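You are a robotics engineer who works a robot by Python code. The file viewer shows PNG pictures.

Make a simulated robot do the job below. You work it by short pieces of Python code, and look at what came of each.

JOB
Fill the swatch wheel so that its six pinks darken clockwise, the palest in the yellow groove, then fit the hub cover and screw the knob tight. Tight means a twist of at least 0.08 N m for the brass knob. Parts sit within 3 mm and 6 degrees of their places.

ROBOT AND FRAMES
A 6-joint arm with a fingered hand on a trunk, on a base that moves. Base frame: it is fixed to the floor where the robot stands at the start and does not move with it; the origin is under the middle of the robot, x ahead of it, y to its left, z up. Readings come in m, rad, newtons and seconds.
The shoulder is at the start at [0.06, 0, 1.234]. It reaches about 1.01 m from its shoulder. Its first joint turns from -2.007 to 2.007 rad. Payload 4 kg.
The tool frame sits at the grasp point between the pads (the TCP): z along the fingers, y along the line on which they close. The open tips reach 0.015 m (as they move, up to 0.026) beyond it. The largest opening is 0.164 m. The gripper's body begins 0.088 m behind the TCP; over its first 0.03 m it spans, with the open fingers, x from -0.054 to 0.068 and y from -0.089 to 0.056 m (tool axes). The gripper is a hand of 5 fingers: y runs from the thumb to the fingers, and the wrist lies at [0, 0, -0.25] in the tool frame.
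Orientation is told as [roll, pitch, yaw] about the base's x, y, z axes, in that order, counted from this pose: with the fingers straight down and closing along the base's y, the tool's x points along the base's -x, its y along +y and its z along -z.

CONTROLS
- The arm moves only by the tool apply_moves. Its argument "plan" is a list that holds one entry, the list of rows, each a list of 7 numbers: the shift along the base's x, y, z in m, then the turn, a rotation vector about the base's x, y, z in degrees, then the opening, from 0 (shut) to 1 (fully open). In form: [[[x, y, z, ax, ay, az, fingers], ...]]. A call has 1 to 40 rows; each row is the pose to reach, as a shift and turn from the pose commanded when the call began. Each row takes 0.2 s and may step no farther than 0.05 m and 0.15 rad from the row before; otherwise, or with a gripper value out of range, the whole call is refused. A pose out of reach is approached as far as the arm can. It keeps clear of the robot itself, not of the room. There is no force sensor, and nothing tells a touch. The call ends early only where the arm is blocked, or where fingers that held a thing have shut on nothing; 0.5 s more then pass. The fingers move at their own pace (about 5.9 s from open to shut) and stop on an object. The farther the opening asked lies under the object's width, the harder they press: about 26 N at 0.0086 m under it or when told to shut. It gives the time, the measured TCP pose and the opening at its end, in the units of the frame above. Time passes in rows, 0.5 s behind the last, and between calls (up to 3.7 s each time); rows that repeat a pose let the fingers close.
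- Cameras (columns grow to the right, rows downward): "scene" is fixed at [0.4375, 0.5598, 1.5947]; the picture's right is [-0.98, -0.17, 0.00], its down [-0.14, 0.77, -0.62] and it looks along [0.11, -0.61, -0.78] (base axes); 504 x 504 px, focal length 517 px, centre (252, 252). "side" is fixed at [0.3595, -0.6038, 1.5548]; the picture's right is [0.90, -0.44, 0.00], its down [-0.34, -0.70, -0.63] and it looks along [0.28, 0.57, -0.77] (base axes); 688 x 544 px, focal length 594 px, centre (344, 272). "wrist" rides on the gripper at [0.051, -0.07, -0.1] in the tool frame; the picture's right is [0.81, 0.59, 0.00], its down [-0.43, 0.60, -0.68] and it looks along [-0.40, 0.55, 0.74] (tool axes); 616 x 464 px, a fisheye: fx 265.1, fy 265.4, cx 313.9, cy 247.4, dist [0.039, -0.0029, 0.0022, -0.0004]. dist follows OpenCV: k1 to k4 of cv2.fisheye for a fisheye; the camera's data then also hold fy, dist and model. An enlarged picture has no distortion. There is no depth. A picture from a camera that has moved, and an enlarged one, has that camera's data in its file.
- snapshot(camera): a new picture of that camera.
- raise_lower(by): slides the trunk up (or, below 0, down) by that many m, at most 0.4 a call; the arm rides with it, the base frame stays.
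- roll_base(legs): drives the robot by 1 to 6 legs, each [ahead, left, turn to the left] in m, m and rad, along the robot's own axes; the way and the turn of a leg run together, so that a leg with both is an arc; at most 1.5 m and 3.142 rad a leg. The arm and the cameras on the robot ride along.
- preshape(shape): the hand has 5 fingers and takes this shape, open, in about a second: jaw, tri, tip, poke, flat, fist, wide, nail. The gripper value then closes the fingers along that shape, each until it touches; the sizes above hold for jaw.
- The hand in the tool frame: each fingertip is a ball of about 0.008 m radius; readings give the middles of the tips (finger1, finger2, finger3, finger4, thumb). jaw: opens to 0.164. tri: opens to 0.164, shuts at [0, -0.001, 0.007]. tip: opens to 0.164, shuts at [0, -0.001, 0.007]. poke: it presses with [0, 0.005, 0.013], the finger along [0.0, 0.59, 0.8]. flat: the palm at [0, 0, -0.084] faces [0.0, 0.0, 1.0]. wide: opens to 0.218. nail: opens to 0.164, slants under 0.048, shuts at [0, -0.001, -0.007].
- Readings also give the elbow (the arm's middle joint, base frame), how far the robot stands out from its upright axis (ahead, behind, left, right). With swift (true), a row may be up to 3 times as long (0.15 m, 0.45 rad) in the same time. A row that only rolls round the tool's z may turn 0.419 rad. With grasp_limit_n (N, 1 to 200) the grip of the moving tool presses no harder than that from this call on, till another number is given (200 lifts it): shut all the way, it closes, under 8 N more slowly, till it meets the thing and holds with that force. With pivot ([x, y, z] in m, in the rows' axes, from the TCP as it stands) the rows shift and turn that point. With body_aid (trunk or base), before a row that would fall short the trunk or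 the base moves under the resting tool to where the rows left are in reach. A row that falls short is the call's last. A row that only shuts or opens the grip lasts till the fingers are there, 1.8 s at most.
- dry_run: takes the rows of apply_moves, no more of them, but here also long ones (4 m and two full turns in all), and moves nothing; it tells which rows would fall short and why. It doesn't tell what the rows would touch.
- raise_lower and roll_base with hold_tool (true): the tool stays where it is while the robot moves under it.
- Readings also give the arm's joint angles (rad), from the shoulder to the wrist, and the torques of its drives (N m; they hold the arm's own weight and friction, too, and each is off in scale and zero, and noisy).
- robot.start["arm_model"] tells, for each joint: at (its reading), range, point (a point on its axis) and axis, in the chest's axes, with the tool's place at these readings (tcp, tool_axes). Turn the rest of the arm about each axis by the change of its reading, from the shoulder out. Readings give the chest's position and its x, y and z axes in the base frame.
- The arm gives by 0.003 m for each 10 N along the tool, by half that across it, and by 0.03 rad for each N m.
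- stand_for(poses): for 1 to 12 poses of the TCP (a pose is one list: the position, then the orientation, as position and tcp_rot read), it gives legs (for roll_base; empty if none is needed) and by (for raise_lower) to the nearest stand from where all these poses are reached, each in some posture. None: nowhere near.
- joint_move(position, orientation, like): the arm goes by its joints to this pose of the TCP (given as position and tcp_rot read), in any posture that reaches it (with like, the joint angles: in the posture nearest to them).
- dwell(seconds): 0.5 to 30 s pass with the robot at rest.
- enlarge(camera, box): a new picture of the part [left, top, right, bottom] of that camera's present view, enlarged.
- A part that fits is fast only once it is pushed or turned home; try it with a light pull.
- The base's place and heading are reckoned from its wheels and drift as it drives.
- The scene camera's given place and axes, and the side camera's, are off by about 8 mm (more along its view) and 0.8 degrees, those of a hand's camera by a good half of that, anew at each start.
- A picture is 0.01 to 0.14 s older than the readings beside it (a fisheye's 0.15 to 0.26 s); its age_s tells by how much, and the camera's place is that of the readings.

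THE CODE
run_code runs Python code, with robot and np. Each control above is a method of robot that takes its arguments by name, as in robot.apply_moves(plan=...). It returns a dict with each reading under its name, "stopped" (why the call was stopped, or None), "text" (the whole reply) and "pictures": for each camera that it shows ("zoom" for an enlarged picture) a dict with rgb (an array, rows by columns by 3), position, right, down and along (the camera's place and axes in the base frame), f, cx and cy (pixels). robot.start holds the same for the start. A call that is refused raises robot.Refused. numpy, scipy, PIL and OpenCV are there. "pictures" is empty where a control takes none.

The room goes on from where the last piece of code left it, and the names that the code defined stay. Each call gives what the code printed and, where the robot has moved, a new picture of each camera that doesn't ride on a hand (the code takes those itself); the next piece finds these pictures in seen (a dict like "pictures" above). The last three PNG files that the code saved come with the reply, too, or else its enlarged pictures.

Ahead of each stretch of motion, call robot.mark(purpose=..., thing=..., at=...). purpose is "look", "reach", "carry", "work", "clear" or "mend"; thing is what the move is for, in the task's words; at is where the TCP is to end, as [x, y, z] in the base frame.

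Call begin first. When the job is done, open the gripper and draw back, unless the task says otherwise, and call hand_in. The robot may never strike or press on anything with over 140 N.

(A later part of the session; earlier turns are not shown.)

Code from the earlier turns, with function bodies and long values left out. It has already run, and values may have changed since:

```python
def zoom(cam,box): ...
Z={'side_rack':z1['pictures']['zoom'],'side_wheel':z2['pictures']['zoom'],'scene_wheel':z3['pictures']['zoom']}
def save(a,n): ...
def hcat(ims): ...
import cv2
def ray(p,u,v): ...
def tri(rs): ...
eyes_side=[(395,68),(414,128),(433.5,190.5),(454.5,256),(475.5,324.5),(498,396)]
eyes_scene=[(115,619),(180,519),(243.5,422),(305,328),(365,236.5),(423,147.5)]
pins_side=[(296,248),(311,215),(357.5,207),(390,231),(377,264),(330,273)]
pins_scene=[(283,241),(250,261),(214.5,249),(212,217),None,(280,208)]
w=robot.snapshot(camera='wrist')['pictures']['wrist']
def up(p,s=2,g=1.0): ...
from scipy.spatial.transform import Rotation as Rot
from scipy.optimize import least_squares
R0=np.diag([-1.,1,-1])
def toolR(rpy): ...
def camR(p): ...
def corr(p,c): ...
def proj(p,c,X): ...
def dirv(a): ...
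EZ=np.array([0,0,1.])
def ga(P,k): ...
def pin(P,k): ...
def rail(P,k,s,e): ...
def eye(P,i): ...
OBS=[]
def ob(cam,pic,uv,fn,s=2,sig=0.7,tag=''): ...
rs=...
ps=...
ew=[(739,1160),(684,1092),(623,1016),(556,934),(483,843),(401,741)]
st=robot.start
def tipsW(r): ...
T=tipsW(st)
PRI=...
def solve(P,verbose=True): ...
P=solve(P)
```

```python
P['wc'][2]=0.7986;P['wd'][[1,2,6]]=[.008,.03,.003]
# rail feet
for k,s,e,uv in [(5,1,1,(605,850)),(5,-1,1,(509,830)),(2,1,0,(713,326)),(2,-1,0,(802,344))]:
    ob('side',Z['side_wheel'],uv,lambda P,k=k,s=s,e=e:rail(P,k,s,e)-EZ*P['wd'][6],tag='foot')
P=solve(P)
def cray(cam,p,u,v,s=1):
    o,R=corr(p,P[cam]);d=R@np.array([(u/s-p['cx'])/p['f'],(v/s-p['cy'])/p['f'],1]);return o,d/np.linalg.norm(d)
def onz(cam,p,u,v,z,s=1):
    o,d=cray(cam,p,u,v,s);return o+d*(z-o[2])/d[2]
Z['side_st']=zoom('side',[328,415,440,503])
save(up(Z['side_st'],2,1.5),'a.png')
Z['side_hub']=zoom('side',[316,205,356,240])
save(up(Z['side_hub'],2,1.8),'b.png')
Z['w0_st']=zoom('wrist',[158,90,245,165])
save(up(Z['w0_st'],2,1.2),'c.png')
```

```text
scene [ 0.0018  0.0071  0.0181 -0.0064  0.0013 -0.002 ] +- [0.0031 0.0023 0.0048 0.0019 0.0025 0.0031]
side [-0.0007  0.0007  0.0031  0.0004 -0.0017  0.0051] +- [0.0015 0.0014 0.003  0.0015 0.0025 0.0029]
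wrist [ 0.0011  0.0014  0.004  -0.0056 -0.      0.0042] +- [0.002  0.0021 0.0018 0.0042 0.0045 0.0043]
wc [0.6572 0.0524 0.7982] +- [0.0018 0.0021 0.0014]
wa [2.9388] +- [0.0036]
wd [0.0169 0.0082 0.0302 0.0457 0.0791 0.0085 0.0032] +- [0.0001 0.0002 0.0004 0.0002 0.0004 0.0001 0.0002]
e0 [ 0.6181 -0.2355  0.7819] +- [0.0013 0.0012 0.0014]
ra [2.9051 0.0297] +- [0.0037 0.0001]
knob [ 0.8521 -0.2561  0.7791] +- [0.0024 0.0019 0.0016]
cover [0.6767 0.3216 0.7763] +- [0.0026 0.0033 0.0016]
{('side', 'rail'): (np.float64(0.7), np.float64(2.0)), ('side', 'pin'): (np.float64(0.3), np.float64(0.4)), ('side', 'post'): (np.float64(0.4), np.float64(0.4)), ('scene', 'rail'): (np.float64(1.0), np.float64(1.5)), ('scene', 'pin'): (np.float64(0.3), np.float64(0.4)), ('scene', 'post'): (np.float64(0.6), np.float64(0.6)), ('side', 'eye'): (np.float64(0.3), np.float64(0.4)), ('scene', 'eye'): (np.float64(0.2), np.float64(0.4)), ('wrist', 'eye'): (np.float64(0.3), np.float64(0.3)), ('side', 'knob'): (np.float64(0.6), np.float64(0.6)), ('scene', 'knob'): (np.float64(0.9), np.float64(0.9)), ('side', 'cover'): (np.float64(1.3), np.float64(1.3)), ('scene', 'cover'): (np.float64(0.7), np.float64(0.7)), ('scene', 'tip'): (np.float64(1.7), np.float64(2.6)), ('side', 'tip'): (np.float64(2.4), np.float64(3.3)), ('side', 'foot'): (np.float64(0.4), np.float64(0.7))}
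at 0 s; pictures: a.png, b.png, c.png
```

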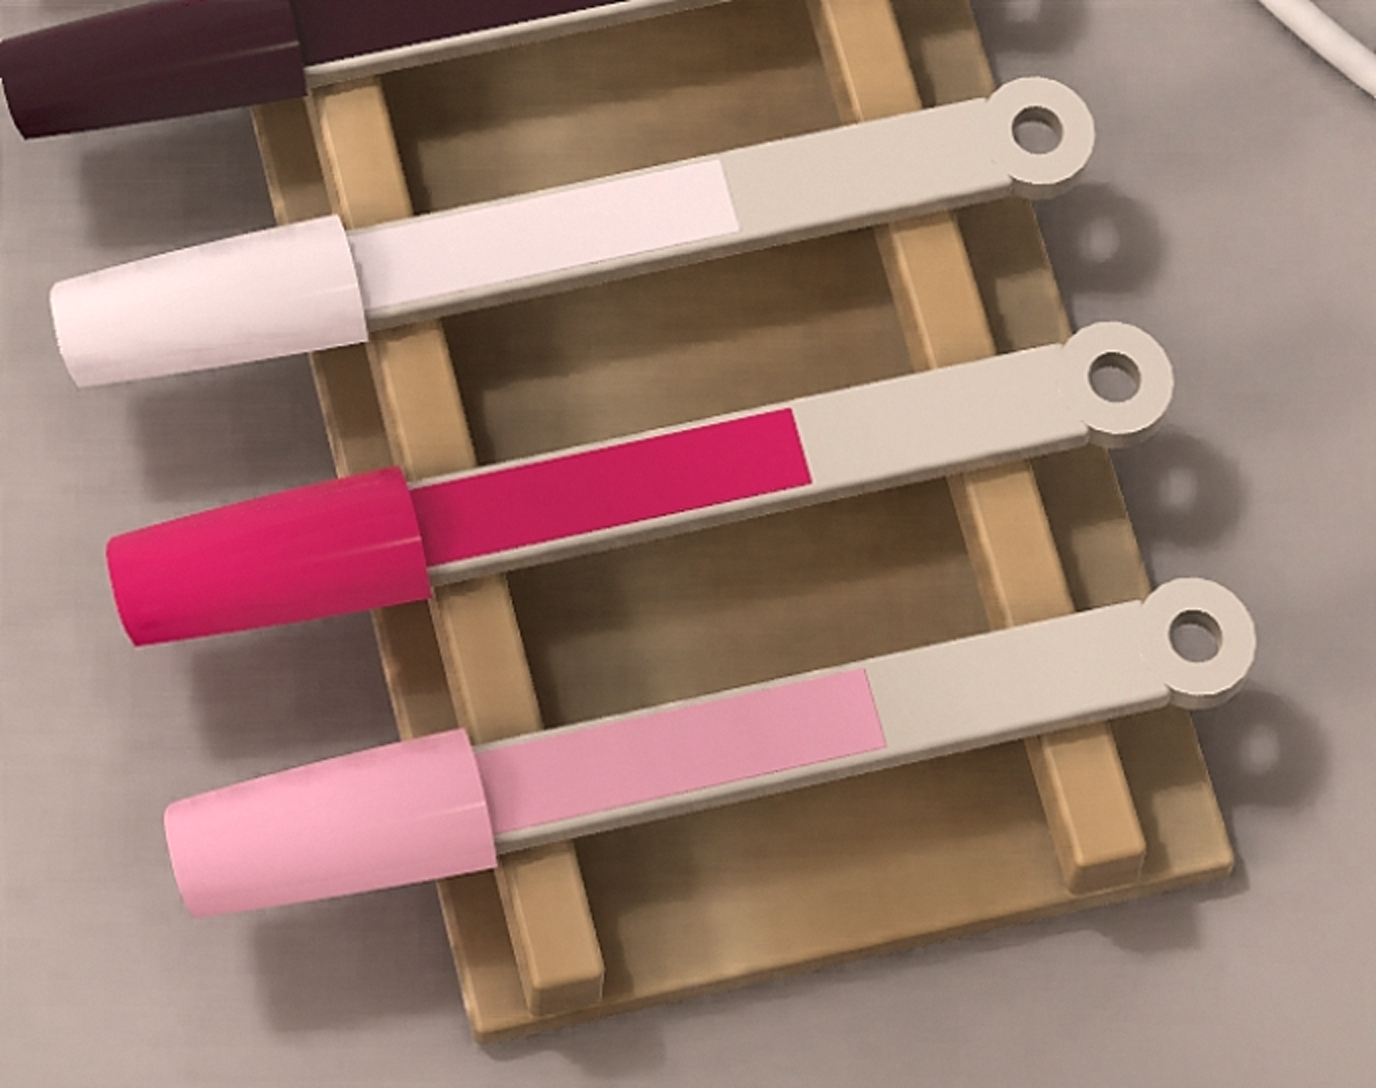

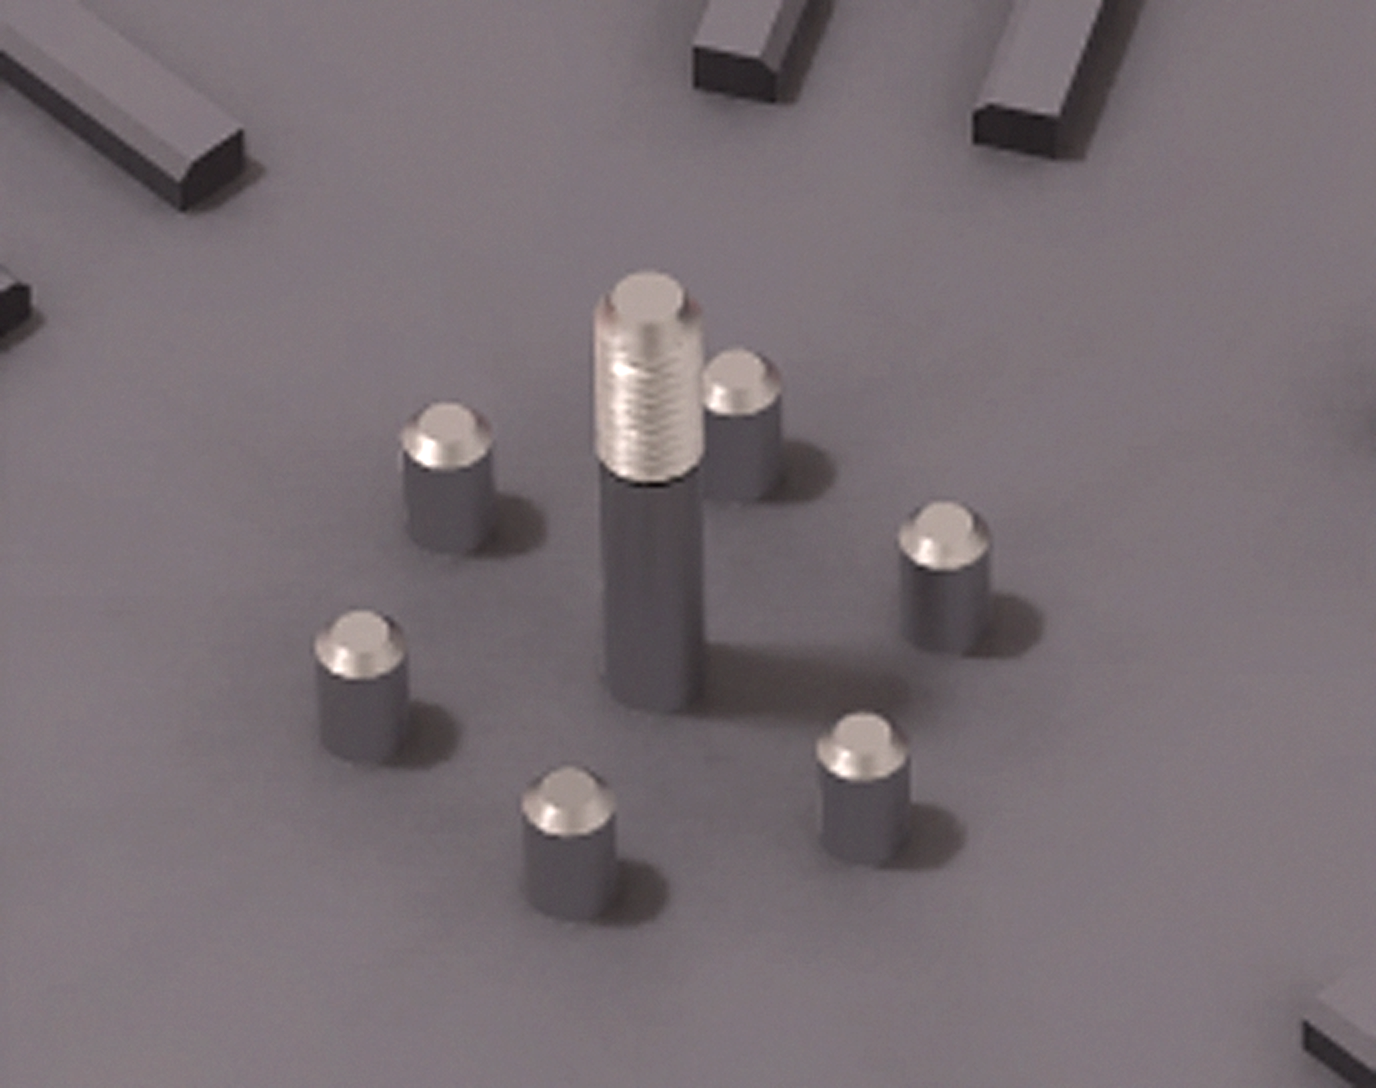

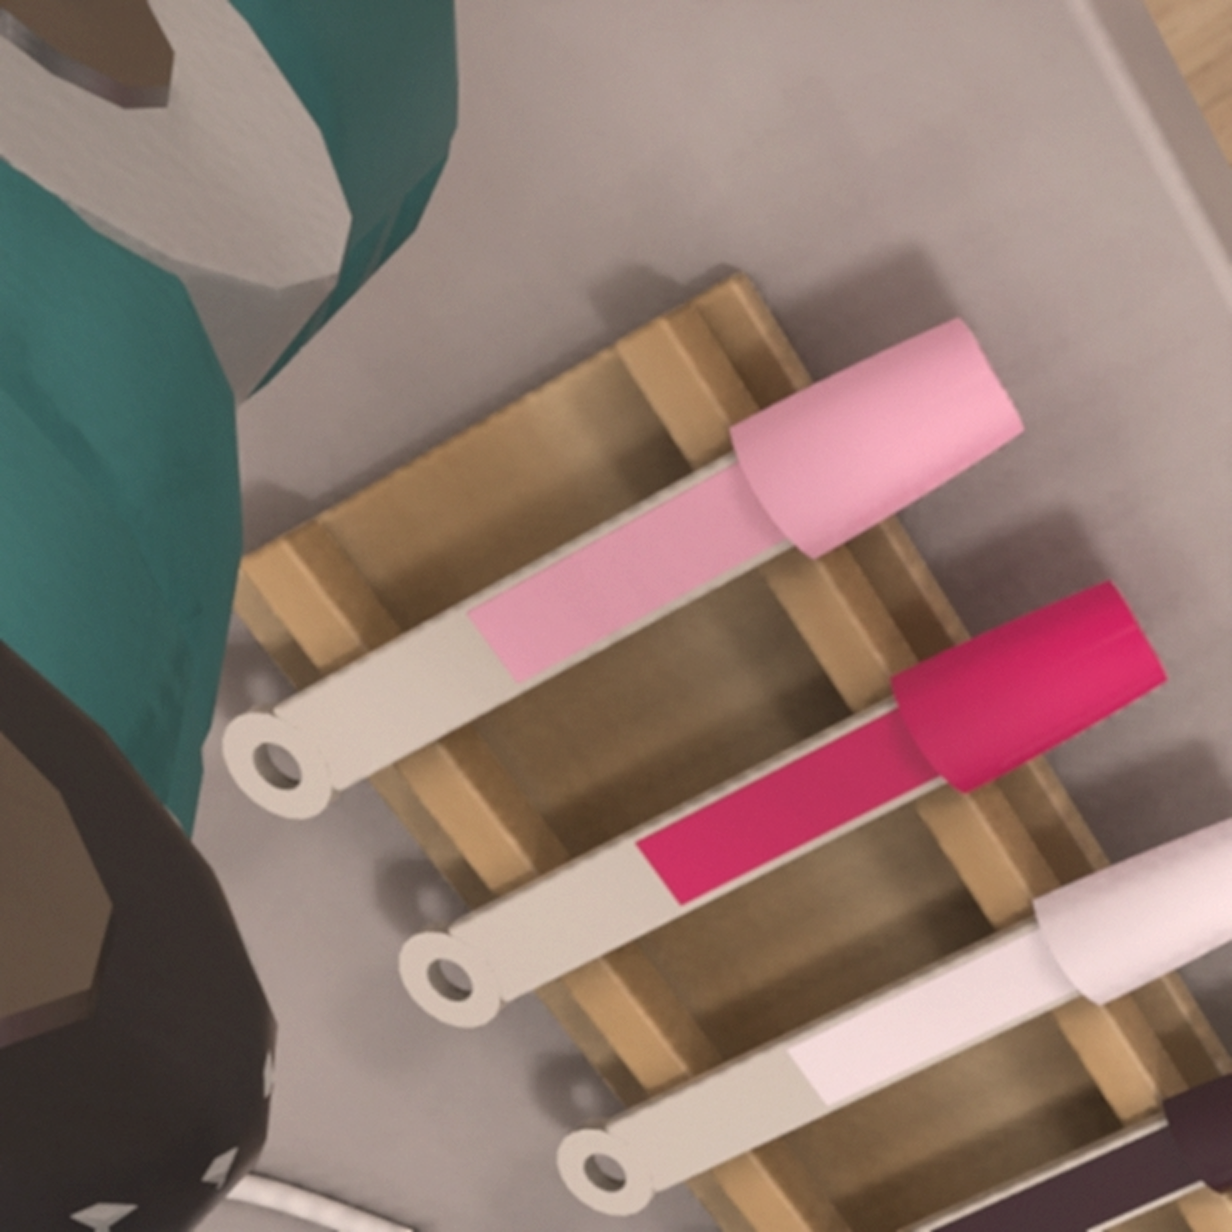

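```python
zt=P['e0'][2];a=P['ra'][0];B=np.array([dirv(a),dirv(a+np.pi/2),EZ])
p=Z['side_st'];e5=eye(P,5)
for n,uv,dz in [('eye',(1196,636),0),('holeL',(1169,638),0),('holeR',(1223,634),0),('ringR',(1255,630),0),('paint1',(865,669),0),('paint2',(886,746),0),('edge1',(1140,600),0),('edge2',(1168,693),0),('edge2b',(1168,708),-.003),('nail1',(466,730),0),('nail2',(497,866),0),('tip1',(168,803),0),('tip2',(195,917),0),('railA1',(1073,863),-.003),('railA2',(1144,851),-.003),('railB1',(533,988),-.003),('railB2',(604,975),-.003),('railBf',(600,1003),-.013),('base1',(475,1030),-.013),('base2',(1233,862),-.013)]:
    print(n,B@(onz('side',p,*uv,zt+dz,2)-e5)*1000)
p=Z['w0_st']
for n,uv,dz in [('eye',(277,765),0),('paint1',(467,612),0),('paint2',(517,684),0),('e1',(274,711),0),('e2',(338,791),0)]:
    print('w',n,B@(onz('wrist',p,*uv,zt+dz,2)-e5)*1000)
p=Z['side_hub'];o,R=corr(p,P['side']);sc=((P['wc']-o)@R[:,2])/p['f']/2*1000
print('pin d',91*sc,'top',52*sc,'post',102*sc,'thread',108*sc*.975,'top',70*sc*.975)
print('groove',np.linalg.norm(onz('side',p,778,101,P['wc'][2],2)-onz('side',p,973,142,P['wc'][2],2)))
for k,uv in enumerate([(360,631),(447,423),(738,370),(944,522),(863,733),(569,788)]): print(k,(onz('side',p,*uv,pin(P,k)[2],2)-pin(P,k))*1000)
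print('wheel R',np.linalg.norm(onz('side',Z['side_wheel'],219,530,P['wc'][2],2)-P['wc']))
for n,pp,wpx in [('cover',Z['side_cover'],369),('knob',Z['side_knob'],252)]:
    o,R=corr(pp,P['side']);print(n,wpx*((P[n]-o)@R[:,2])/pp['f'],'px per mm height',proj(pp,P['side'],P[n]-EZ*.001)-proj(pp,P['side'],P[n]))
# paint ends on all sticks -> directions
for i,uv in enumerate([(315.5,83.5),(333,144.5),(351,208),(369.5,275),(389.5,343.5),(409.5,416)]):
    X=onz('side',Z['side_rack'],*uv,zt)-onz('side',Z['side_rack'],*eyes_side[i],zt);print(i,np.degrees(np.arctan2(X[1],X[0])),np.linalg.norm(X), Z['side_rack']['rgb'][int(uv[1]+8),int(uv[0]-45)])
```

```text
eye [-0.0005 -0.0282  0.    ]
holeL [ 2.895  -0.4477  0.    ]
holeR [-2.8969  0.3913  0.    ]
ringR [-6.3854  0.7179  0.    ]
paint1 [35.6837 -4.2701  0.    ]
paint2 [35.7668  4.2419  0.    ]
edge1 [ 4.7027 -5.1249  0.    ]
edge2 [4.7823 5.27   0.    ]
edge2b [ 4.6409  5.8072 -3.    ]
nail1 [78.9891 -7.1278  0.    ]
nail2 [79.2496  7.6482  0.    ]
tip1 [111.6686  -6.3835   0.    ]
tip2 [111.4603   5.9659   0.    ]
railA1 [19.3811 19.5343 -3.    ]
railA2 [11.6803 19.9452 -3.    ]
railB1 [78.3059 19.8302 -3.    ]
railB2 [70.7173 20.1368 -3.    ]
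railBf [ 70.6362  19.6757 -13.    ]
base1 [ 84.2259  19.5413 -13.    ]
base2 [  0.7359  19.9282 -13.    ]
w eye [-0.0896 -0.1893  0.    ]
w paint1 [35.5828  4.2752  0.    ]
w paint2 [35.2887 -4.5231  0.    ]
w e1 [4.6273 4.8315 0.    ]
w e2 [ 4.6806 -5.6094  0.    ]
pin d 5.118341691736789 top 2.924766680992451 post 5.737042335792884 thread 5.922652529009713 top 3.838756268802592
groove 0.011770810613267471
0 [-0.0746 -0.2304  0.    ]
1 [-0.1152 -0.362   0.    ]
2 [-0.1805 -0.4372  0.    ]
3 [-0.3023 -0.2295  0.    ]
4 [-0.2208 -0.2016  0.    ]
5 [-0.0728 -0.1817  0.    ]
wheel R 0.0827602361102742
cover 0.055477782342714374 px per mm height [0.5214 5.3054]
knob 0.027583112564842475 px per mm height [-2.1954  5.1679]
0 166.2495447240857 0.035509027560066846 [92 23 39]
1 166.51429968015066 0.03550267195918895 [164  68 102]
2 166.73665104028873 0.035466376960467186 [43 25 28]
3 167.10176033556755 0.035849029599337216 [167 151 149]
4 166.66914849025466 0.03543214926216809 [132  22  58]
5 166.65357538807962 0.03567479174382833 [148 101 110]
at 0 s; pictures: none, as the robot has not moved
```

```python
from scipy.ndimage import gaussian_filter1d
# pose = (xyz, yaw(deg, unwrapped), tilt(deg; >0 lowers the tool's +x end))
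def poseR(yaw,tilt=0.): return Rot.from_euler('z',yaw,degrees=True).as_matrix()@R0@Rot.from_euler('y',-tilt,degrees=True).as_matrix()
print(poseR(0,7)[:,0])
C={'p':np.array([0.3955,-0.277,1.0413]),'yaw':0.,'tilt':0.,'g':1.0}
LOG=[]
def plan(wps,v=0.04,w=0.14,ramp=3,nmin=2,C0=None,blend=0.8):
    C0=C0 or C
    S=[np.r_[C0['p'],C0['yaw'],C0['tilt']]]+[np.r_[p,y,t] for p,y,t in wps];S=np.array(S)
    d=np.diff(S,axis=0);L=np.maximum(np.linalg.norm(d[:,:3],axis=1)/v,np.radians(np.hypot(d[:,3],d[:,4]))/w)+1e-6
    s=np.r_[0,np.cumsum(L)];u=np.linspace(0,s[-1],600)
    D=np.stack([np.interp(u,s,S[:,i]) for i in range(5)],1)
    if len(wps)>1:
        E=np.vstack([2*D[0]-D[:0:-1],D,2*D[-1]-D[-2::-1]])
        D=gaussian_filter1d(E,min(blend/s[-1]*600,80),axis=0)[599:1199]
    n=max(nmin,int(np.ceil(s[-1]+ramp-1)))
    vel=np.array([min(1,(i+1)/ramp,(n-i)/ramp) for i in range(n)]);t=np.cumsum(vel)/vel.sum()*s[-1]
    out=np.stack([np.interp(t,u,D[:,i]) for i in range(5)],1);out[-1]=S[-1]
    return out
def rows_of(path,g,C0=None):
    C0=C0 or C
    Rc=poseR(C0['yaw'],C0['tilt']);g=np.broadcast_to(g,len(path))
    return [[*map(float,q[:3]-C0['p']),*map(float,Rot.from_matrix(poseR(q[3],q[4])@Rc.T).as_rotvec(degrees=True)),float(gg)] for q,gg in zip(path,g)]
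def report(r):
    Rm=toolR(r['tcp_rot']);e=Rot.from_matrix(Rm@poseR(C['yaw'],C['tilt']).T).as_rotvec(degrees=True)
    print('t',r['time_s'],'stopped',r['stopped'],'pos',r['position'],'err mm',(np.array(r['position'])-C['p'])*1000,'rot err',e.round(2),'open',r['opening'])
    print('   q',r['joint angles'],'tau',r['joint torques'])
def run(path,g=None,**kw):
    global last
    g=C['g'] if g is None else g
    g=np.broadcast_to(g,len(path))
    for i in range(0,len(path),40):
        pp=path[i:i+40];gg=g[i:i+40]
        r=robot.apply_moves(plan=[rows_of(pp,gg)],**kw)
        C.update(p=pp[-1][:3].copy(),yaw=float(pp[-1][3]),tilt=float(pp[-1][4]),g=float(gg[-1]))
        LOG.append((dict(C),{k:v for k,v in r.items() if k!='pictures'}));last=r;report(r)
        if r['stopped']: print(r['text']);raise RuntimeError('stopped')
    return r
DG=0.048
order=[3,5,1,4,0,2]
for k in range(6):
    a=ga(P,k);pp=pin(P,k)+dirv(a)*DG+EZ*.012;yaw=np.degrees(a)-360
    if yaw<-270: yaw+=360
    path=np.array([np.r_[C['p']+(pp-C['p'])*f,yaw*f,7*f] for f in np.linspace(0,1,9)[1:]])
    print(k,yaw,robot.dry_run(plan=[rows_of(path,1)])['text'])
```

```text
[-0.9925  0.     -0.1219]
0 -191.61954978866564 would fall short: row 8 (row 8: joint 6 at its end (1 is at the shoulder); short by 0.013 m and 1.501 rad; another posture of the arm reaches the last pose; with body_aid the robot looks for a place from which the rows are in reach)
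fingertips at the last pose, as now bent (base frame): [[0.681, 0.077, 0.801], [0.63, -0.016, 0.804], [0.527, 0.005, 0.817], [0.516, 0.111, 0.821], [0.611, 0.154, 0.811]]
1 -251.61954978866564 would fall short: row 6, 7, 8 (row 6: joint 6 at its end (1 is at the shoulder); short by 0.016 m and 1.588 rad; another posture of the arm reaches the last pose; with body_aid the robot looks for a place from which the rows are in reach)
fingertips at the last pose, as now bent (base frame): [[0.69, 0.044, 0.801], [0.584, 0.042, 0.804], [0.551, 0.142, 0.817], [0.637, 0.204, 0.821], [0.722, 0.144, 0.811]]
2 48.38045021133439 every row is in reach
fingertips at the last pose, as now bent (base frame): [[0.666, 0.02, 0.801], [0.612, 0.111, 0.804], [0.682, 0.19, 0.817], [0.778, 0.146, 0.821], [0.768, 0.042, 0.811]]
3 -11.619549788665665 every row is in reach
fingertips at the last pose, as now bent (base frame): [[0.634, 0.029, 0.801], [0.685, 0.122, 0.804], [0.788, 0.1, 0.817], [0.799, -0.005, 0.821], [0.704, -0.049, 0.811]]
4 -71.61954978866561 every row is in reach
fingertips at the last pose, as now bent (base frame): [[0.625, 0.062, 0.801], [0.731, 0.063, 0.804], [0.764, -0.036, 0.817], [0.678, -0.098, 0.821], [0.593, -0.038, 0.811]]
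5 -131.61954978866567 every row is in reach
fingertips at the last pose, as now bent (base frame): [[0.649, 0.085, 0.801], [0.703, -0.005, 0.804], [0.633, -0.084, 0.817], [0.537, -0.041, 0.821], [0.547, 0.064, 0.811]]
at 0 s; pictures: scene, side
```

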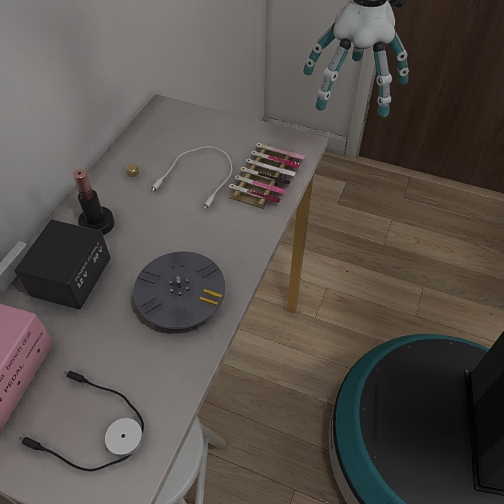

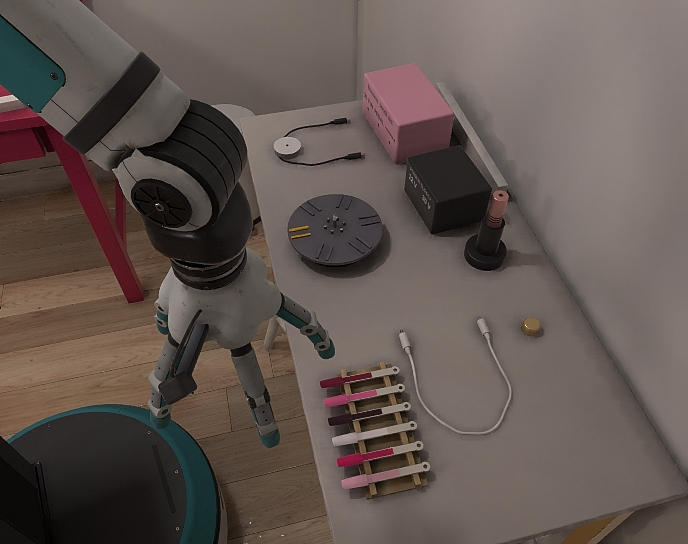

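```python
def rows_of(path,g,C0=None):
    C0=C0 or C
    Rc=poseR(C0['yaw'],C0['tilt']);g=np.broadcast_to(g,len(path));out=[];prev=np.zeros(3)
    for q,gg in zip(path,g):
        rv=Rot.from_matrix(poseR(q[3],q[4])@Rc.T).as_rotvec(degrees=True);n=np.linalg.norm(rv)
        if n>1e-6:
            rv=min([rv/n*(n+m) for m in (0,-360,360)],key=lambda c:np.linalg.norm(c-prev))
        prev=rv;out.append([*map(float,q[:3]-C0['p']),*map(float,rv),float(gg)])
    return out
for k in range(2):
    a=ga(P,k);pp=pin(P,k)+dirv(a)*DG+EZ*.012;yaw=np.degrees(a)-360
    path=np.array([np.r_[C['p']+(pp-C['p'])*f,yaw*f,7*f] for f in np.linspace(0,1,9)[1:]])
    print(k,yaw,robot.dry_run(plan=[rows_of(path,1)])['text'])
```

```text
0 -191.61954978866564 every row is in reach
fingertips at the last pose, as now bent (base frame): [[0.681, 0.077, 0.801], [0.63, -0.016, 0.804], [0.527, 0.005, 0.817], [0.516, 0.111, 0.821], [0.611, 0.154, 0.811]]
1 -251.61954978866564 every row is in reach
fingertips at the last pose, as now bent (base frame): [[0.69, 0.044, 0.801], [0.584, 0.042, 0.804], [0.551, 0.142, 0.817], [0.637, 0.204, 0.821], [0.722, 0.144, 0.811]]
at 0 s; pictures: scene, side
```

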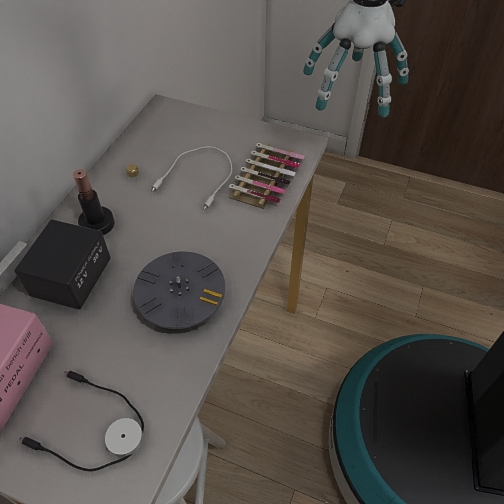

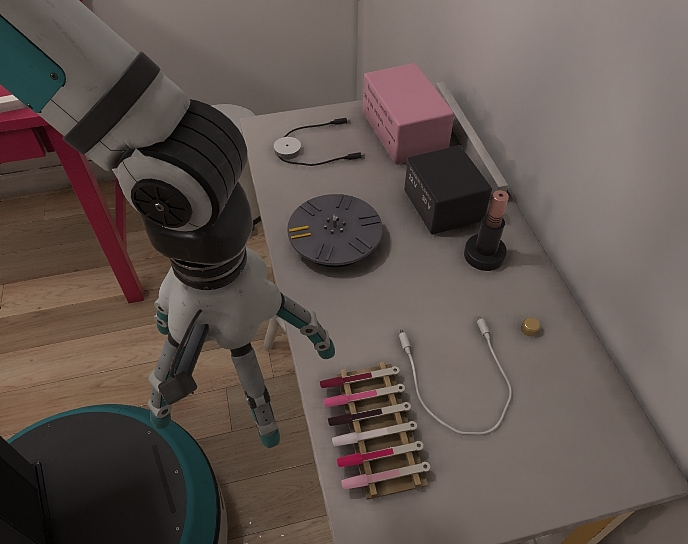

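```python
sa=np.radians([166.3,166.5,166.7,167.0,166.7,166.6])
gp=eye(P,3)+dirv(sa[3])*DG
robot.mark(purpose='reach',thing='palest pink swatch',at=[float(gp[0]),float(gp[1]),0.787])
r=robot.preshape(shape='tri');print(r['text'])
yaw=np.degrees(sa[3])-360
path=plan([(np.r_[gp[:2],0.86],yaw+8,0),(np.r_[gp[:2],0.818],yaw,0)]);print(len(path))
g=np.maximum(0.105,1-np.arange(1,len(path)+1)*0.04)
r=run(path,g);print(r['text'])
w=robot.snapshot(camera='wrist')['pictures']['wrist'];save(up(w,2,1.3),'a.png')
```

```text
time_s: 0.9
position: [0.3958, -0.2775, 1.0414]
tcp_rot: [-0.001, 0.002, 0.0]
opening: 0.1641
shape: tri
fingertips: [[0.113, -0.0353, -0.0092], [0.0527, 0.0727, 0.0071], [-0.0531, 0.0735, 0.0069], [-0.1114, -0.0362, -0.0098], [0.0003, -0.09, 0.0067]]
joint angles: [0.689, 0.276, 0.0, 2.124, 0.0, 0.742, -2.26]
joint torques: [-0.04, -14.54, -1.93, -7.2, 0.09, 0.01, 0.05]
elbow: [0.165, -0.0857, 1.562]
trunk travel left (down, up): [-0.762, 0.228]
robot x, y, heading: [0.0003, 0.0015, -0.0]
stands out: [0.522, 0.308, 0.308, 0.376]
chest position: [0.0005, -0.0005, 1.2346]
chest axes: [[1.0, 0.0, -0.0008], [0.0, 1.0, 0.0001], [0.0008, -0.0001, 1.0]]
27
t 7.5 stopped None pos [0.5509, -0.3085, 0.817] err mm [ 0.4307  2.9932 -1.    ] rot err [-0.03  0.36  0.07] open 0.0169
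   q [0.564, 1.03, 0.0, 1.52, -0.002, 0.597, 1.234] tau [-0.15, -23.67, -1.88, -5.83, 0.13, 0.01, 0.05]
time_s: 7.5
position: [0.5509, -0.3085, 0.817]
tcp_rot: [0.002, -0.006, 2.916]
opening: 0.0169
shape: tri
fingertips: [[0.1122, -0.0362, -0.0112], [0.0095, 0.0132, 0.007], [-0.01, 0.0136, 0.0078], [-0.1114, -0.0355, -0.011], [0.0, -0.0169, 0.0067]]
joint angles: [0.564, 1.03, 0.0, 1.52, -0.002, 0.597, 1.234]
joint torques: [-0.15, -23.67, -1.88, -5.83, 0.13, 0.01, 0.05]
elbow: [0.3319, -0.1738, 1.3807]
joints allow a turn about the tool's z of: [1.745, -4.189]
trunk travel left (down, up): [-0.762, 0.228]
robot x, y, heading: [0.0003, 0.0015, -0.0]
stands out: [0.681, 0.308, 0.308, 0.37]
chest position: [0.0028, -0.0009, 1.2335]
chest axes: [[1.0, 0.0, -0.0017], [0.0, 1.0, 0.0005], [0.0017, -0.0005, 1.0]]
at 7 s; pictures: scene, side, a.png
```

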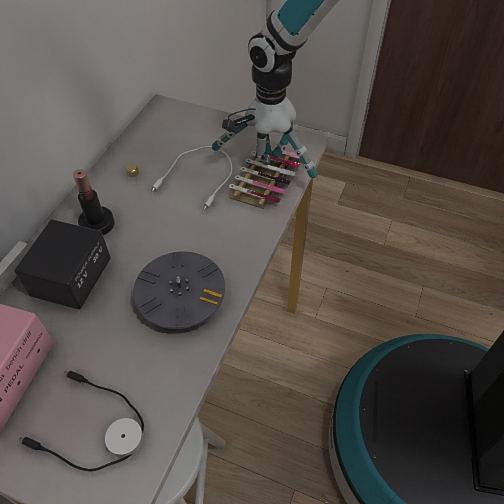

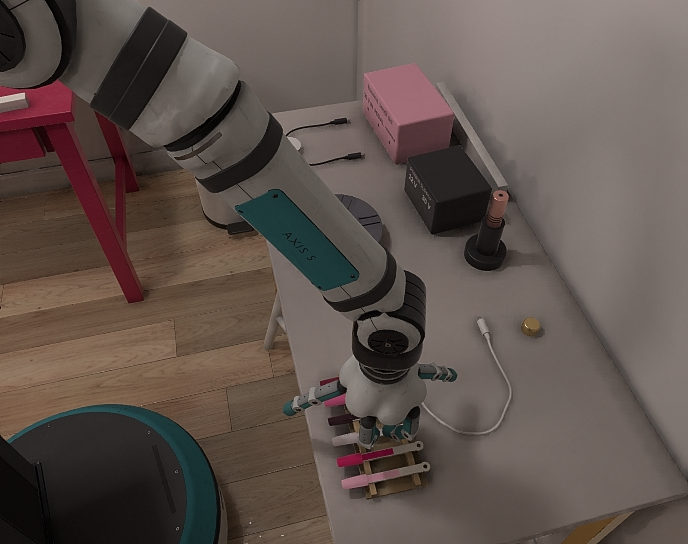

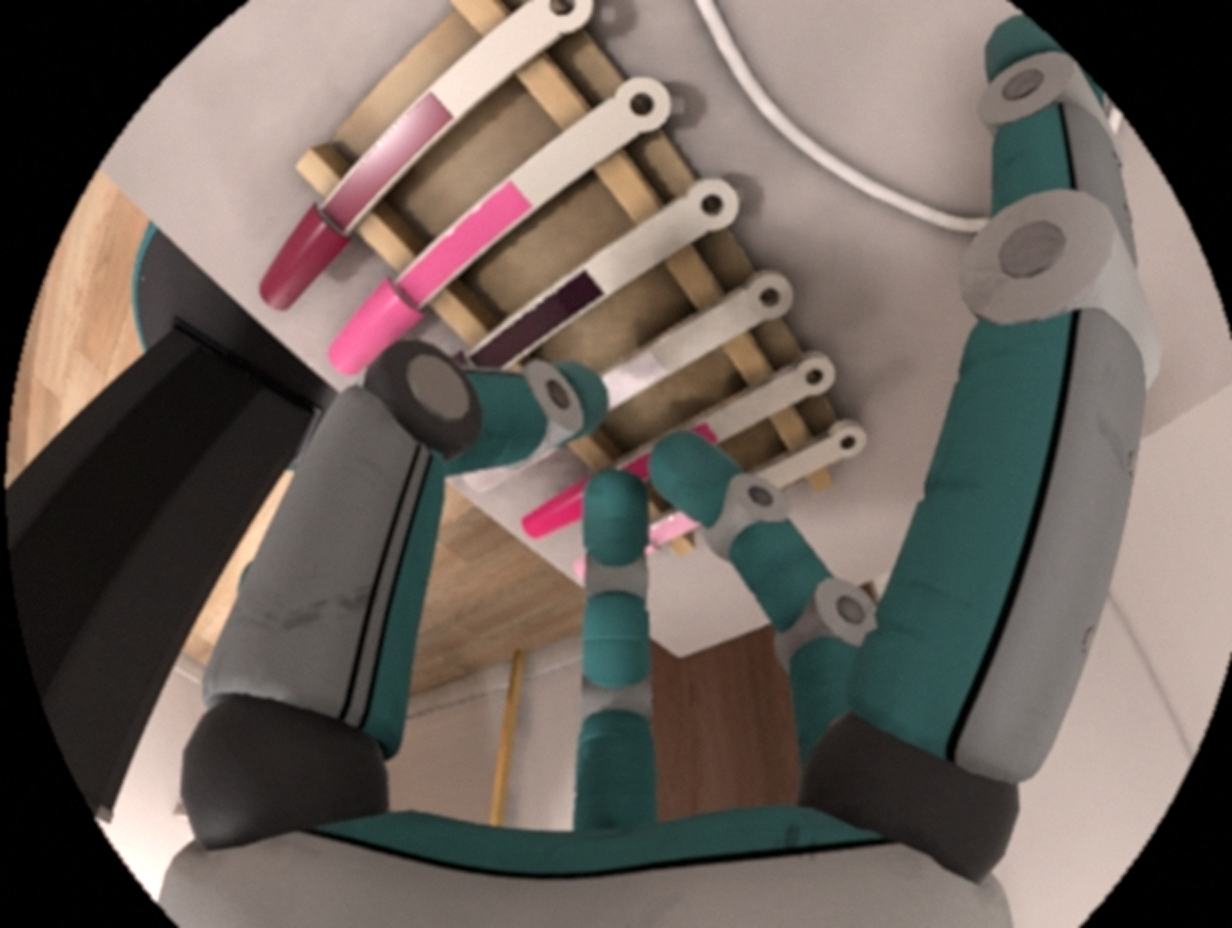

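```python
Z['w1']=zoom('wrist',[250,30,450,270]);save(up(Z['w1'],2,1.3),'a.png')
print({a:b for a,b in Z['w1'].items() if a!='rgb'})
Z['scene1']=zoom('scene',[235,118,315,198]);save(up(Z['scene1'],2,1.7),'b.png')
Z['side1']=zoom('side',[335,395,445,482]);save(up(Z['side1'],2,1.7),'c.png')
r1=last
for r_,p_ in [(robot.start,Z['w0_rack']),(r1,Z['w1'])]:
    Rm=toolR(r_['tcp_rot']);print(Rm.T@(p_['position']-r_['position']),(Rm.T@camR(p_)).T.ravel())
```

```text
{'position': array([ 0.6171, -0.252 ,  0.9159]), 'right': array([ 0.6578, -0.7532, -0.004 ]), 'down': array([-0.5507, -0.4846,  0.6796]), 'along': array([-0.5138, -0.4448, -0.7336]), 'f': 496.0, 'cx': 206.0, 'cy': 569.9, 'age_s': 0.231}
[ 0.0503 -0.0699 -0.0978] [ 0.8096  0.587  -0.0011 -0.432   0.5946 -0.6782 -0.3974  0.5495  0.7349]
[ 0.0513 -0.0697 -0.0993] [ 0.8096  0.587   0.0003 -0.4325  0.5969 -0.6758 -0.3969  0.547   0.7371]
at 7 s; pictures: a.png, b.png, c.png
```

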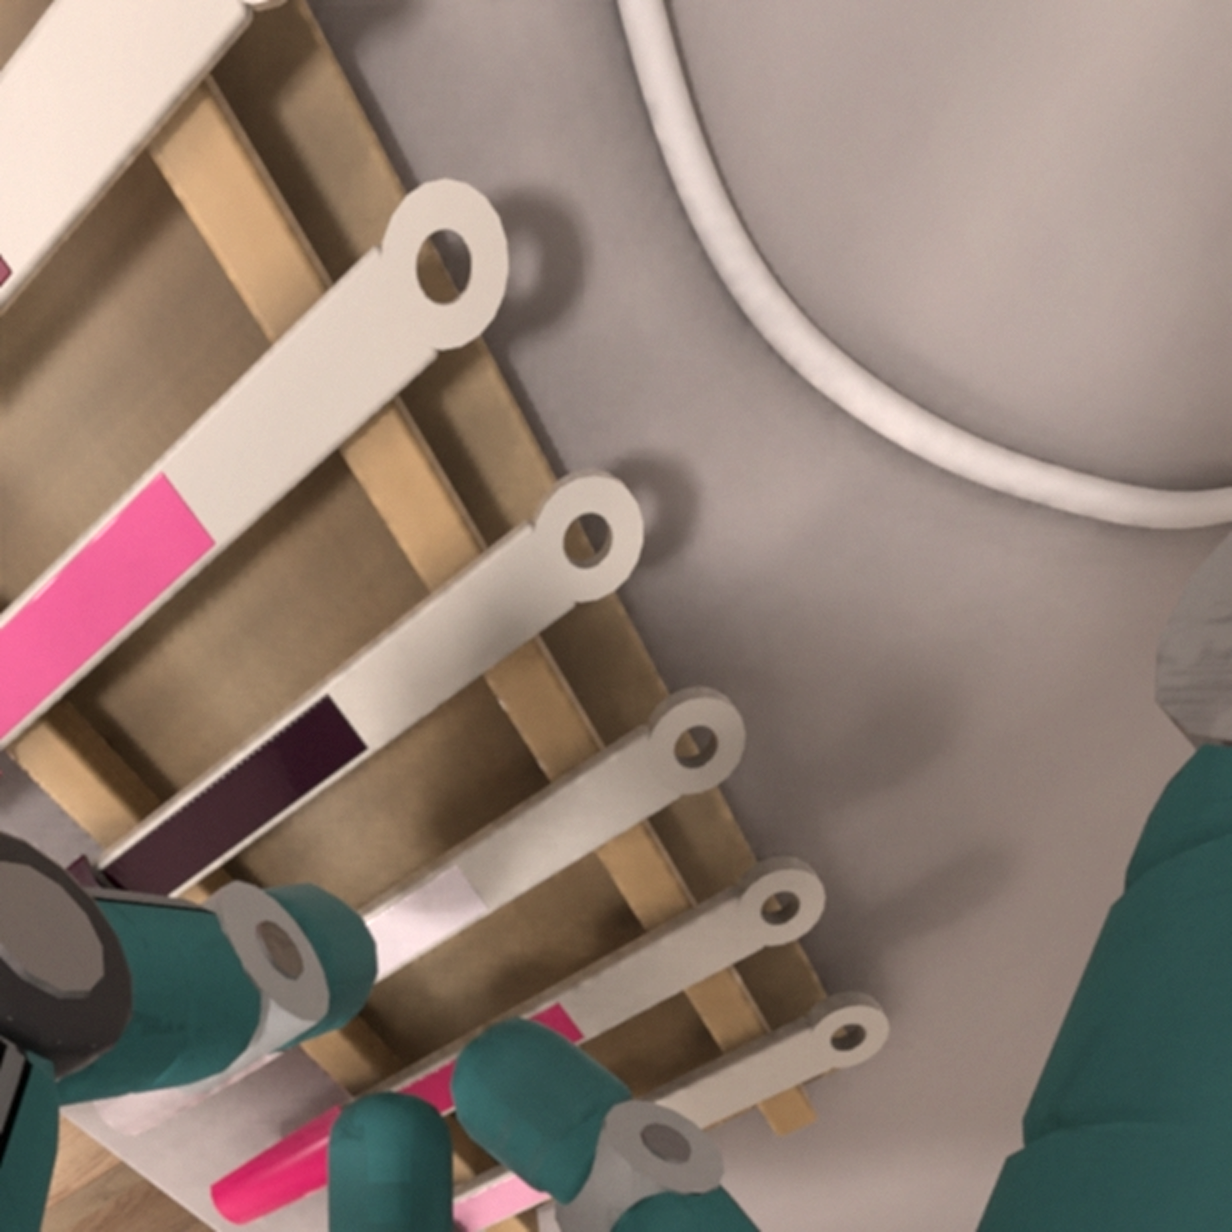

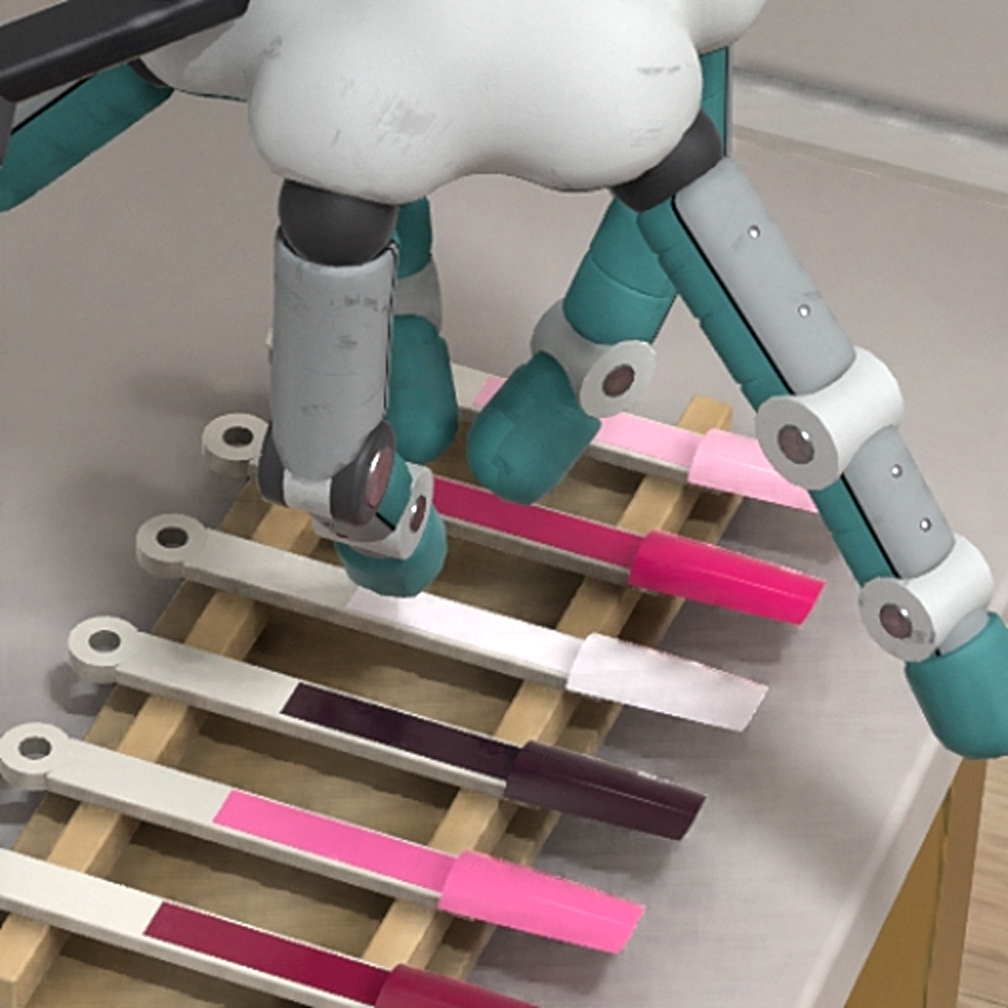

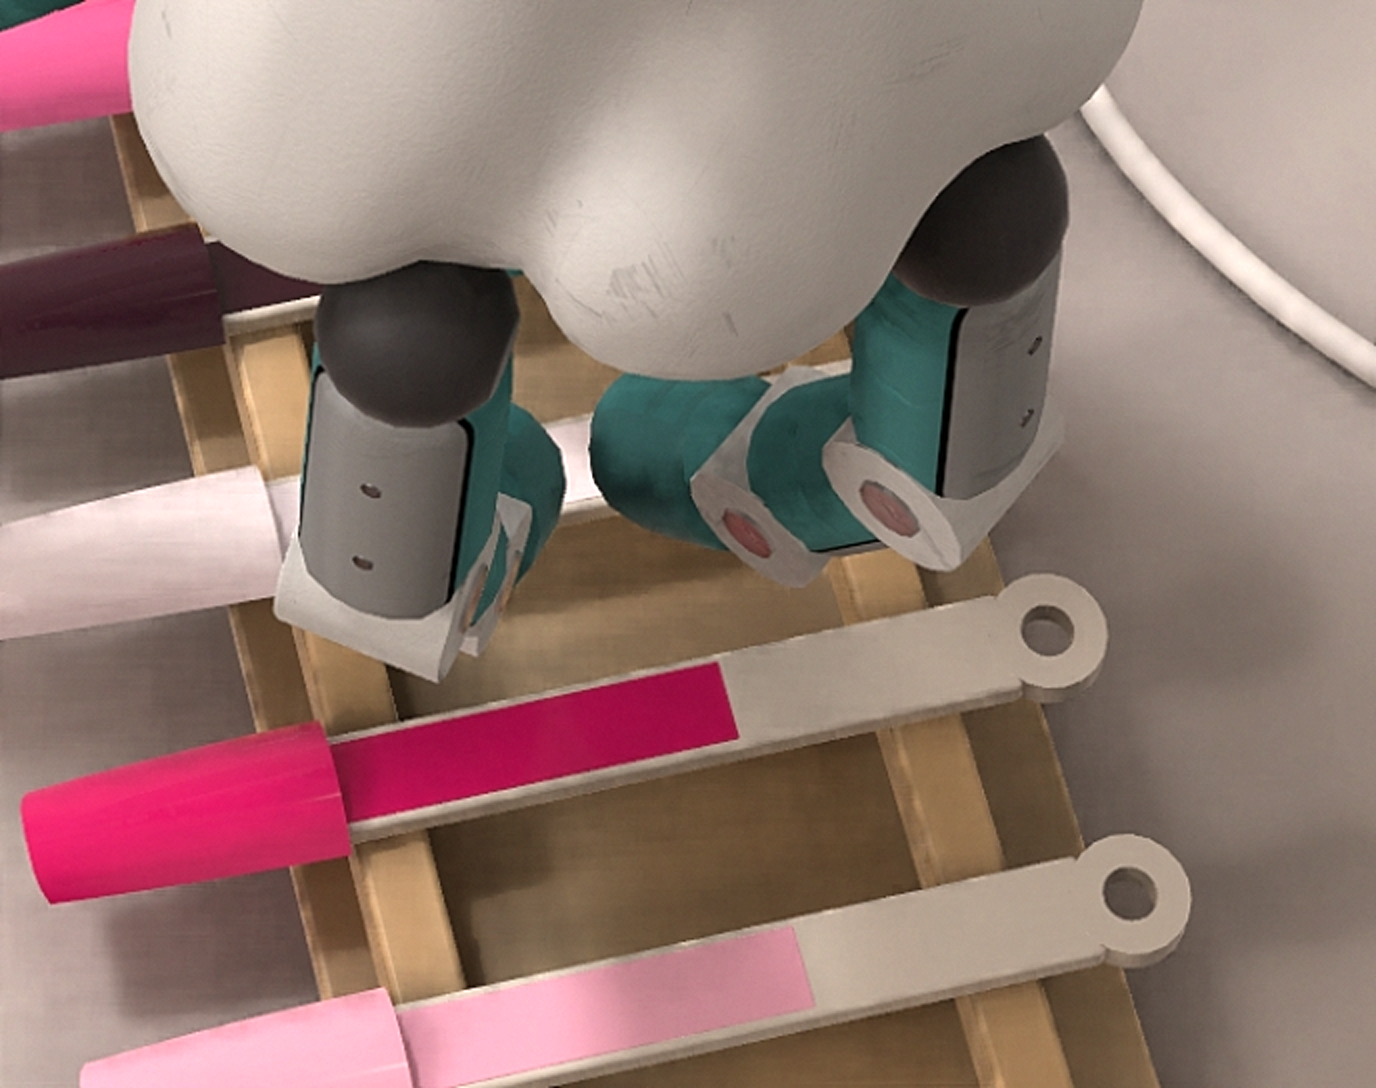

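```python
MP=np.array([0.051,-0.070,-0.0995]);u_,_,vt_=np.linalg.svd(np.array([[0.809,0.588,0],[-0.4325,0.596,-0.677],[-0.3975,0.5475,0.736]]).T);MR=u_@vt_
STOP={}
def tpose(P,j):
    r=STOP[j];d=P.get('T'+j,np.zeros(6))
    return np.array(r['position'])+d[:3],Rot.from_rotvec(d[3:]).as_matrix()@toolR(r['tcp_rot'])
def wpic(P,j,p):
    t,R=tpose(P,j);M=R@MR
    return dict(position=t+R@MP,right=M[:,0],down=M[:,1],along=M[:,2],f=p['f'],cx=p['cx'],cy=p['cy'])
def tpic(p): return dict(position=MP,right=MR[:,0],down=MR[:,1],along=MR[:,2],f=p['f'],cx=p['cx'],cy=p['cy'])
def stop_prior(j,p):
    Rr=camR(p)
    def f(P):
        w=wpic(P,j,p);M=np.array([w['right'],w['down'],w['along']]).T
        return np.r_[P['T'+j][:3]/.0006,P['T'+j][3:]/.002,(w['position']-p['position'])/.0009,Rot.from_matrix(M@Rr.T).as_rotvec()/.002]
    return f
def addstop(j,r,p):
    STOP[j]=r;P['T'+j]=np.zeros(6);PRI.append(stop_prior(j,p))
def wob(j,p,uv,fn,s=2,sig=0.7,tag=''): ob('wrist',lambda P:wpic(P,j,p),uv,fn,s,sig,tag)
def tipP(j,i): 
    def f(P):
        t,R=tpose(P,j);return t+R@np.array(STOP[j]['fingertips'][i])
    return f
OBS[:]=[o for o in OBS if o[0]!='wrist']
addstop('0',robot.start,Z['w0_rack']);addstop('1',r1,Z['w1'])
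for i in range(6): wob('0',Z['w0_rack'],ew[i],lambda P,i=i:eye(P,i),tag='eye0')
for i,uv in {1:(443.5,266),2:(587,540),3:(695.5,745),4:(779.5,907),5:(847.5,1037)}.items(): wob('1',Z['w1'],uv,lambda P,i=i:eye(P,i),tag='eye1')
for i,uv in {1:(189,509),2:(348,722),3:(472,888)}.items(): wob('1',Z['w1'],uv,lambda P,i=i:eye(P,i)+dirv(P['ra'][0]+sa[i]-np.radians(166.5))*.0355,sig=1.2,tag='paint1')
for i,uv in {4:(312,950),1:(516,1082),2:(390,1150)}.items(): wob('1',Z['w1'],uv,tipP('1',i),sig=4,tag='tip1')
for i,uv in {2:(513,455),1:(412,420),4:(398,548)}.items(): ob('scene',Z['scene1'],uv,tipP('1',i),2,3,'tip1')
ob('side',Z['side1'],(672,450),tipP('1',1),2,4,'tip1')
P=solve(P)
t,R=tpose(P,'1');print('eye3 in tool',R.T@(eye(P,3)-t)*1000,'grip pt',R.T@(eye(P,3)+dirv(P['ra'][0]+np.radians(.4))*DG-t)*1000)
im=up(Z['w1'],2,1.3)
for i in (1,2,4):
    X=np.array(r1['fingertips'][i]);uv=proj(tpic(Z['w1']),P['wrist'],X)*2
    cv2.circle(im,tuple(uv.round().astype(int)),int(.008*992/np.linalg.norm(X-MP)),(255,255,0),1)
save(im,'a.png')
```

```text
scene [ 0.0046  0.0079  0.0138 -0.0079 -0.0015 -0.0059] +- [0.0029 0.0021 0.0026 0.0017 0.0023 0.0025]
side [ 0.0005  0.0002  0.0026  0.0011 -0.0041  0.0014] +- [0.0014 0.0013 0.0018 0.0014 0.0021 0.0025]
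wrist [ 0.0019  0.003   0.006  -0.0033  0.0003  0.0035] +- [0.0007 0.0007 0.0007 0.0029 0.0029 0.003 ]
wc [0.6567 0.0554 0.7973] +- [0.0012 0.0011 0.0008]
wa [2.9434] +- [0.003]
wd [0.017  0.0083 0.0303 0.0458 0.0794 0.0086 0.0033] +- [0.0001 0.0002 0.0003 0.0001 0.0002 0.     0.0002]
e0 [ 0.6189 -0.2335  0.7807] +- [0.0006 0.0006 0.0007]
ra [2.9097 0.0298] +- [0.0032 0.0001]
knob [ 0.8537 -0.2529  0.7779] +- [0.0011 0.0012 0.001 ]
cover [0.6752 0.3257 0.7753] +- [0.002  0.0017 0.0011]
T0 [ 0.0003  0.0002 -0.0005  0.0015 -0.0002  0.0006] +- [0.0005 0.0005 0.0005 0.0013 0.0014 0.0013]
T1 [-0.0003 -0.0005  0.0002  0.0004 -0.0003  0.    ] +- [0.0004 0.0005 0.0005 0.0014 0.0014 0.0013]
{('side', 'rail'): (np.float64(0.7), np.float64(2.0)), ('side', 'pin'): (np.float64(0.3), np.float64(0.4)), ('side', 'post'): (np.float64(0.4), np.float64(0.4)), ('scene', 'rail'): (np.float64(1.0), np.float64(1.5)), ('scene', 'pin'): (np.float64(0.3), np.float64(0.4)), ('scene', 'post'): (np.float64(0.7), np.float64(0.7)), ('side', 'eye'): (np.float64(0.3), np.float64(0.4)), ('scene', 'eye'): (np.float64(0.2), np.float64(0.4)), ('side', 'knob'): (np.float64(0.5), np.float64(0.5)), ('scene', 'knob'): (np.float64(0.8), np.float64(0.8)), ('side', 'cover'): (np.float64(1.1), np.float64(1.1)), ('scene', 'cover'): (np.float64(0.6), np.float64(0.6)), ('scene', 'tip'): (np.float64(2.6), np.float64(3.8)), ('side', 'tip'): (np.float64(3.0), np.float64(5.7)), ('side', 'foot'): (np.float64(0.4), np.float64(0.7)), ('wrist', 'eye0'): (np.float64(0.2), np.float64(0.3)), ('wrist', 'eye1'): (np.float64(0.4), np.float64(0.8)), ('wrist', 'paint1'): (np.float64(1.3), np.float64(1.5)), ('wrist', 'tip1'): (np.float64(5.2), np.float64(6.9)), ('scene', 'tip1'): (np.float64(3.6), np.float64(4.8)), ('side', 'tip1'): (np.float64(3.0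), np.float64(3.0))}
eye3 in tool [49.3583  0.5071 36.1512] grip pt [ 1.3591  0.537  36.4294]
at 7 s; pictures: a.png
```

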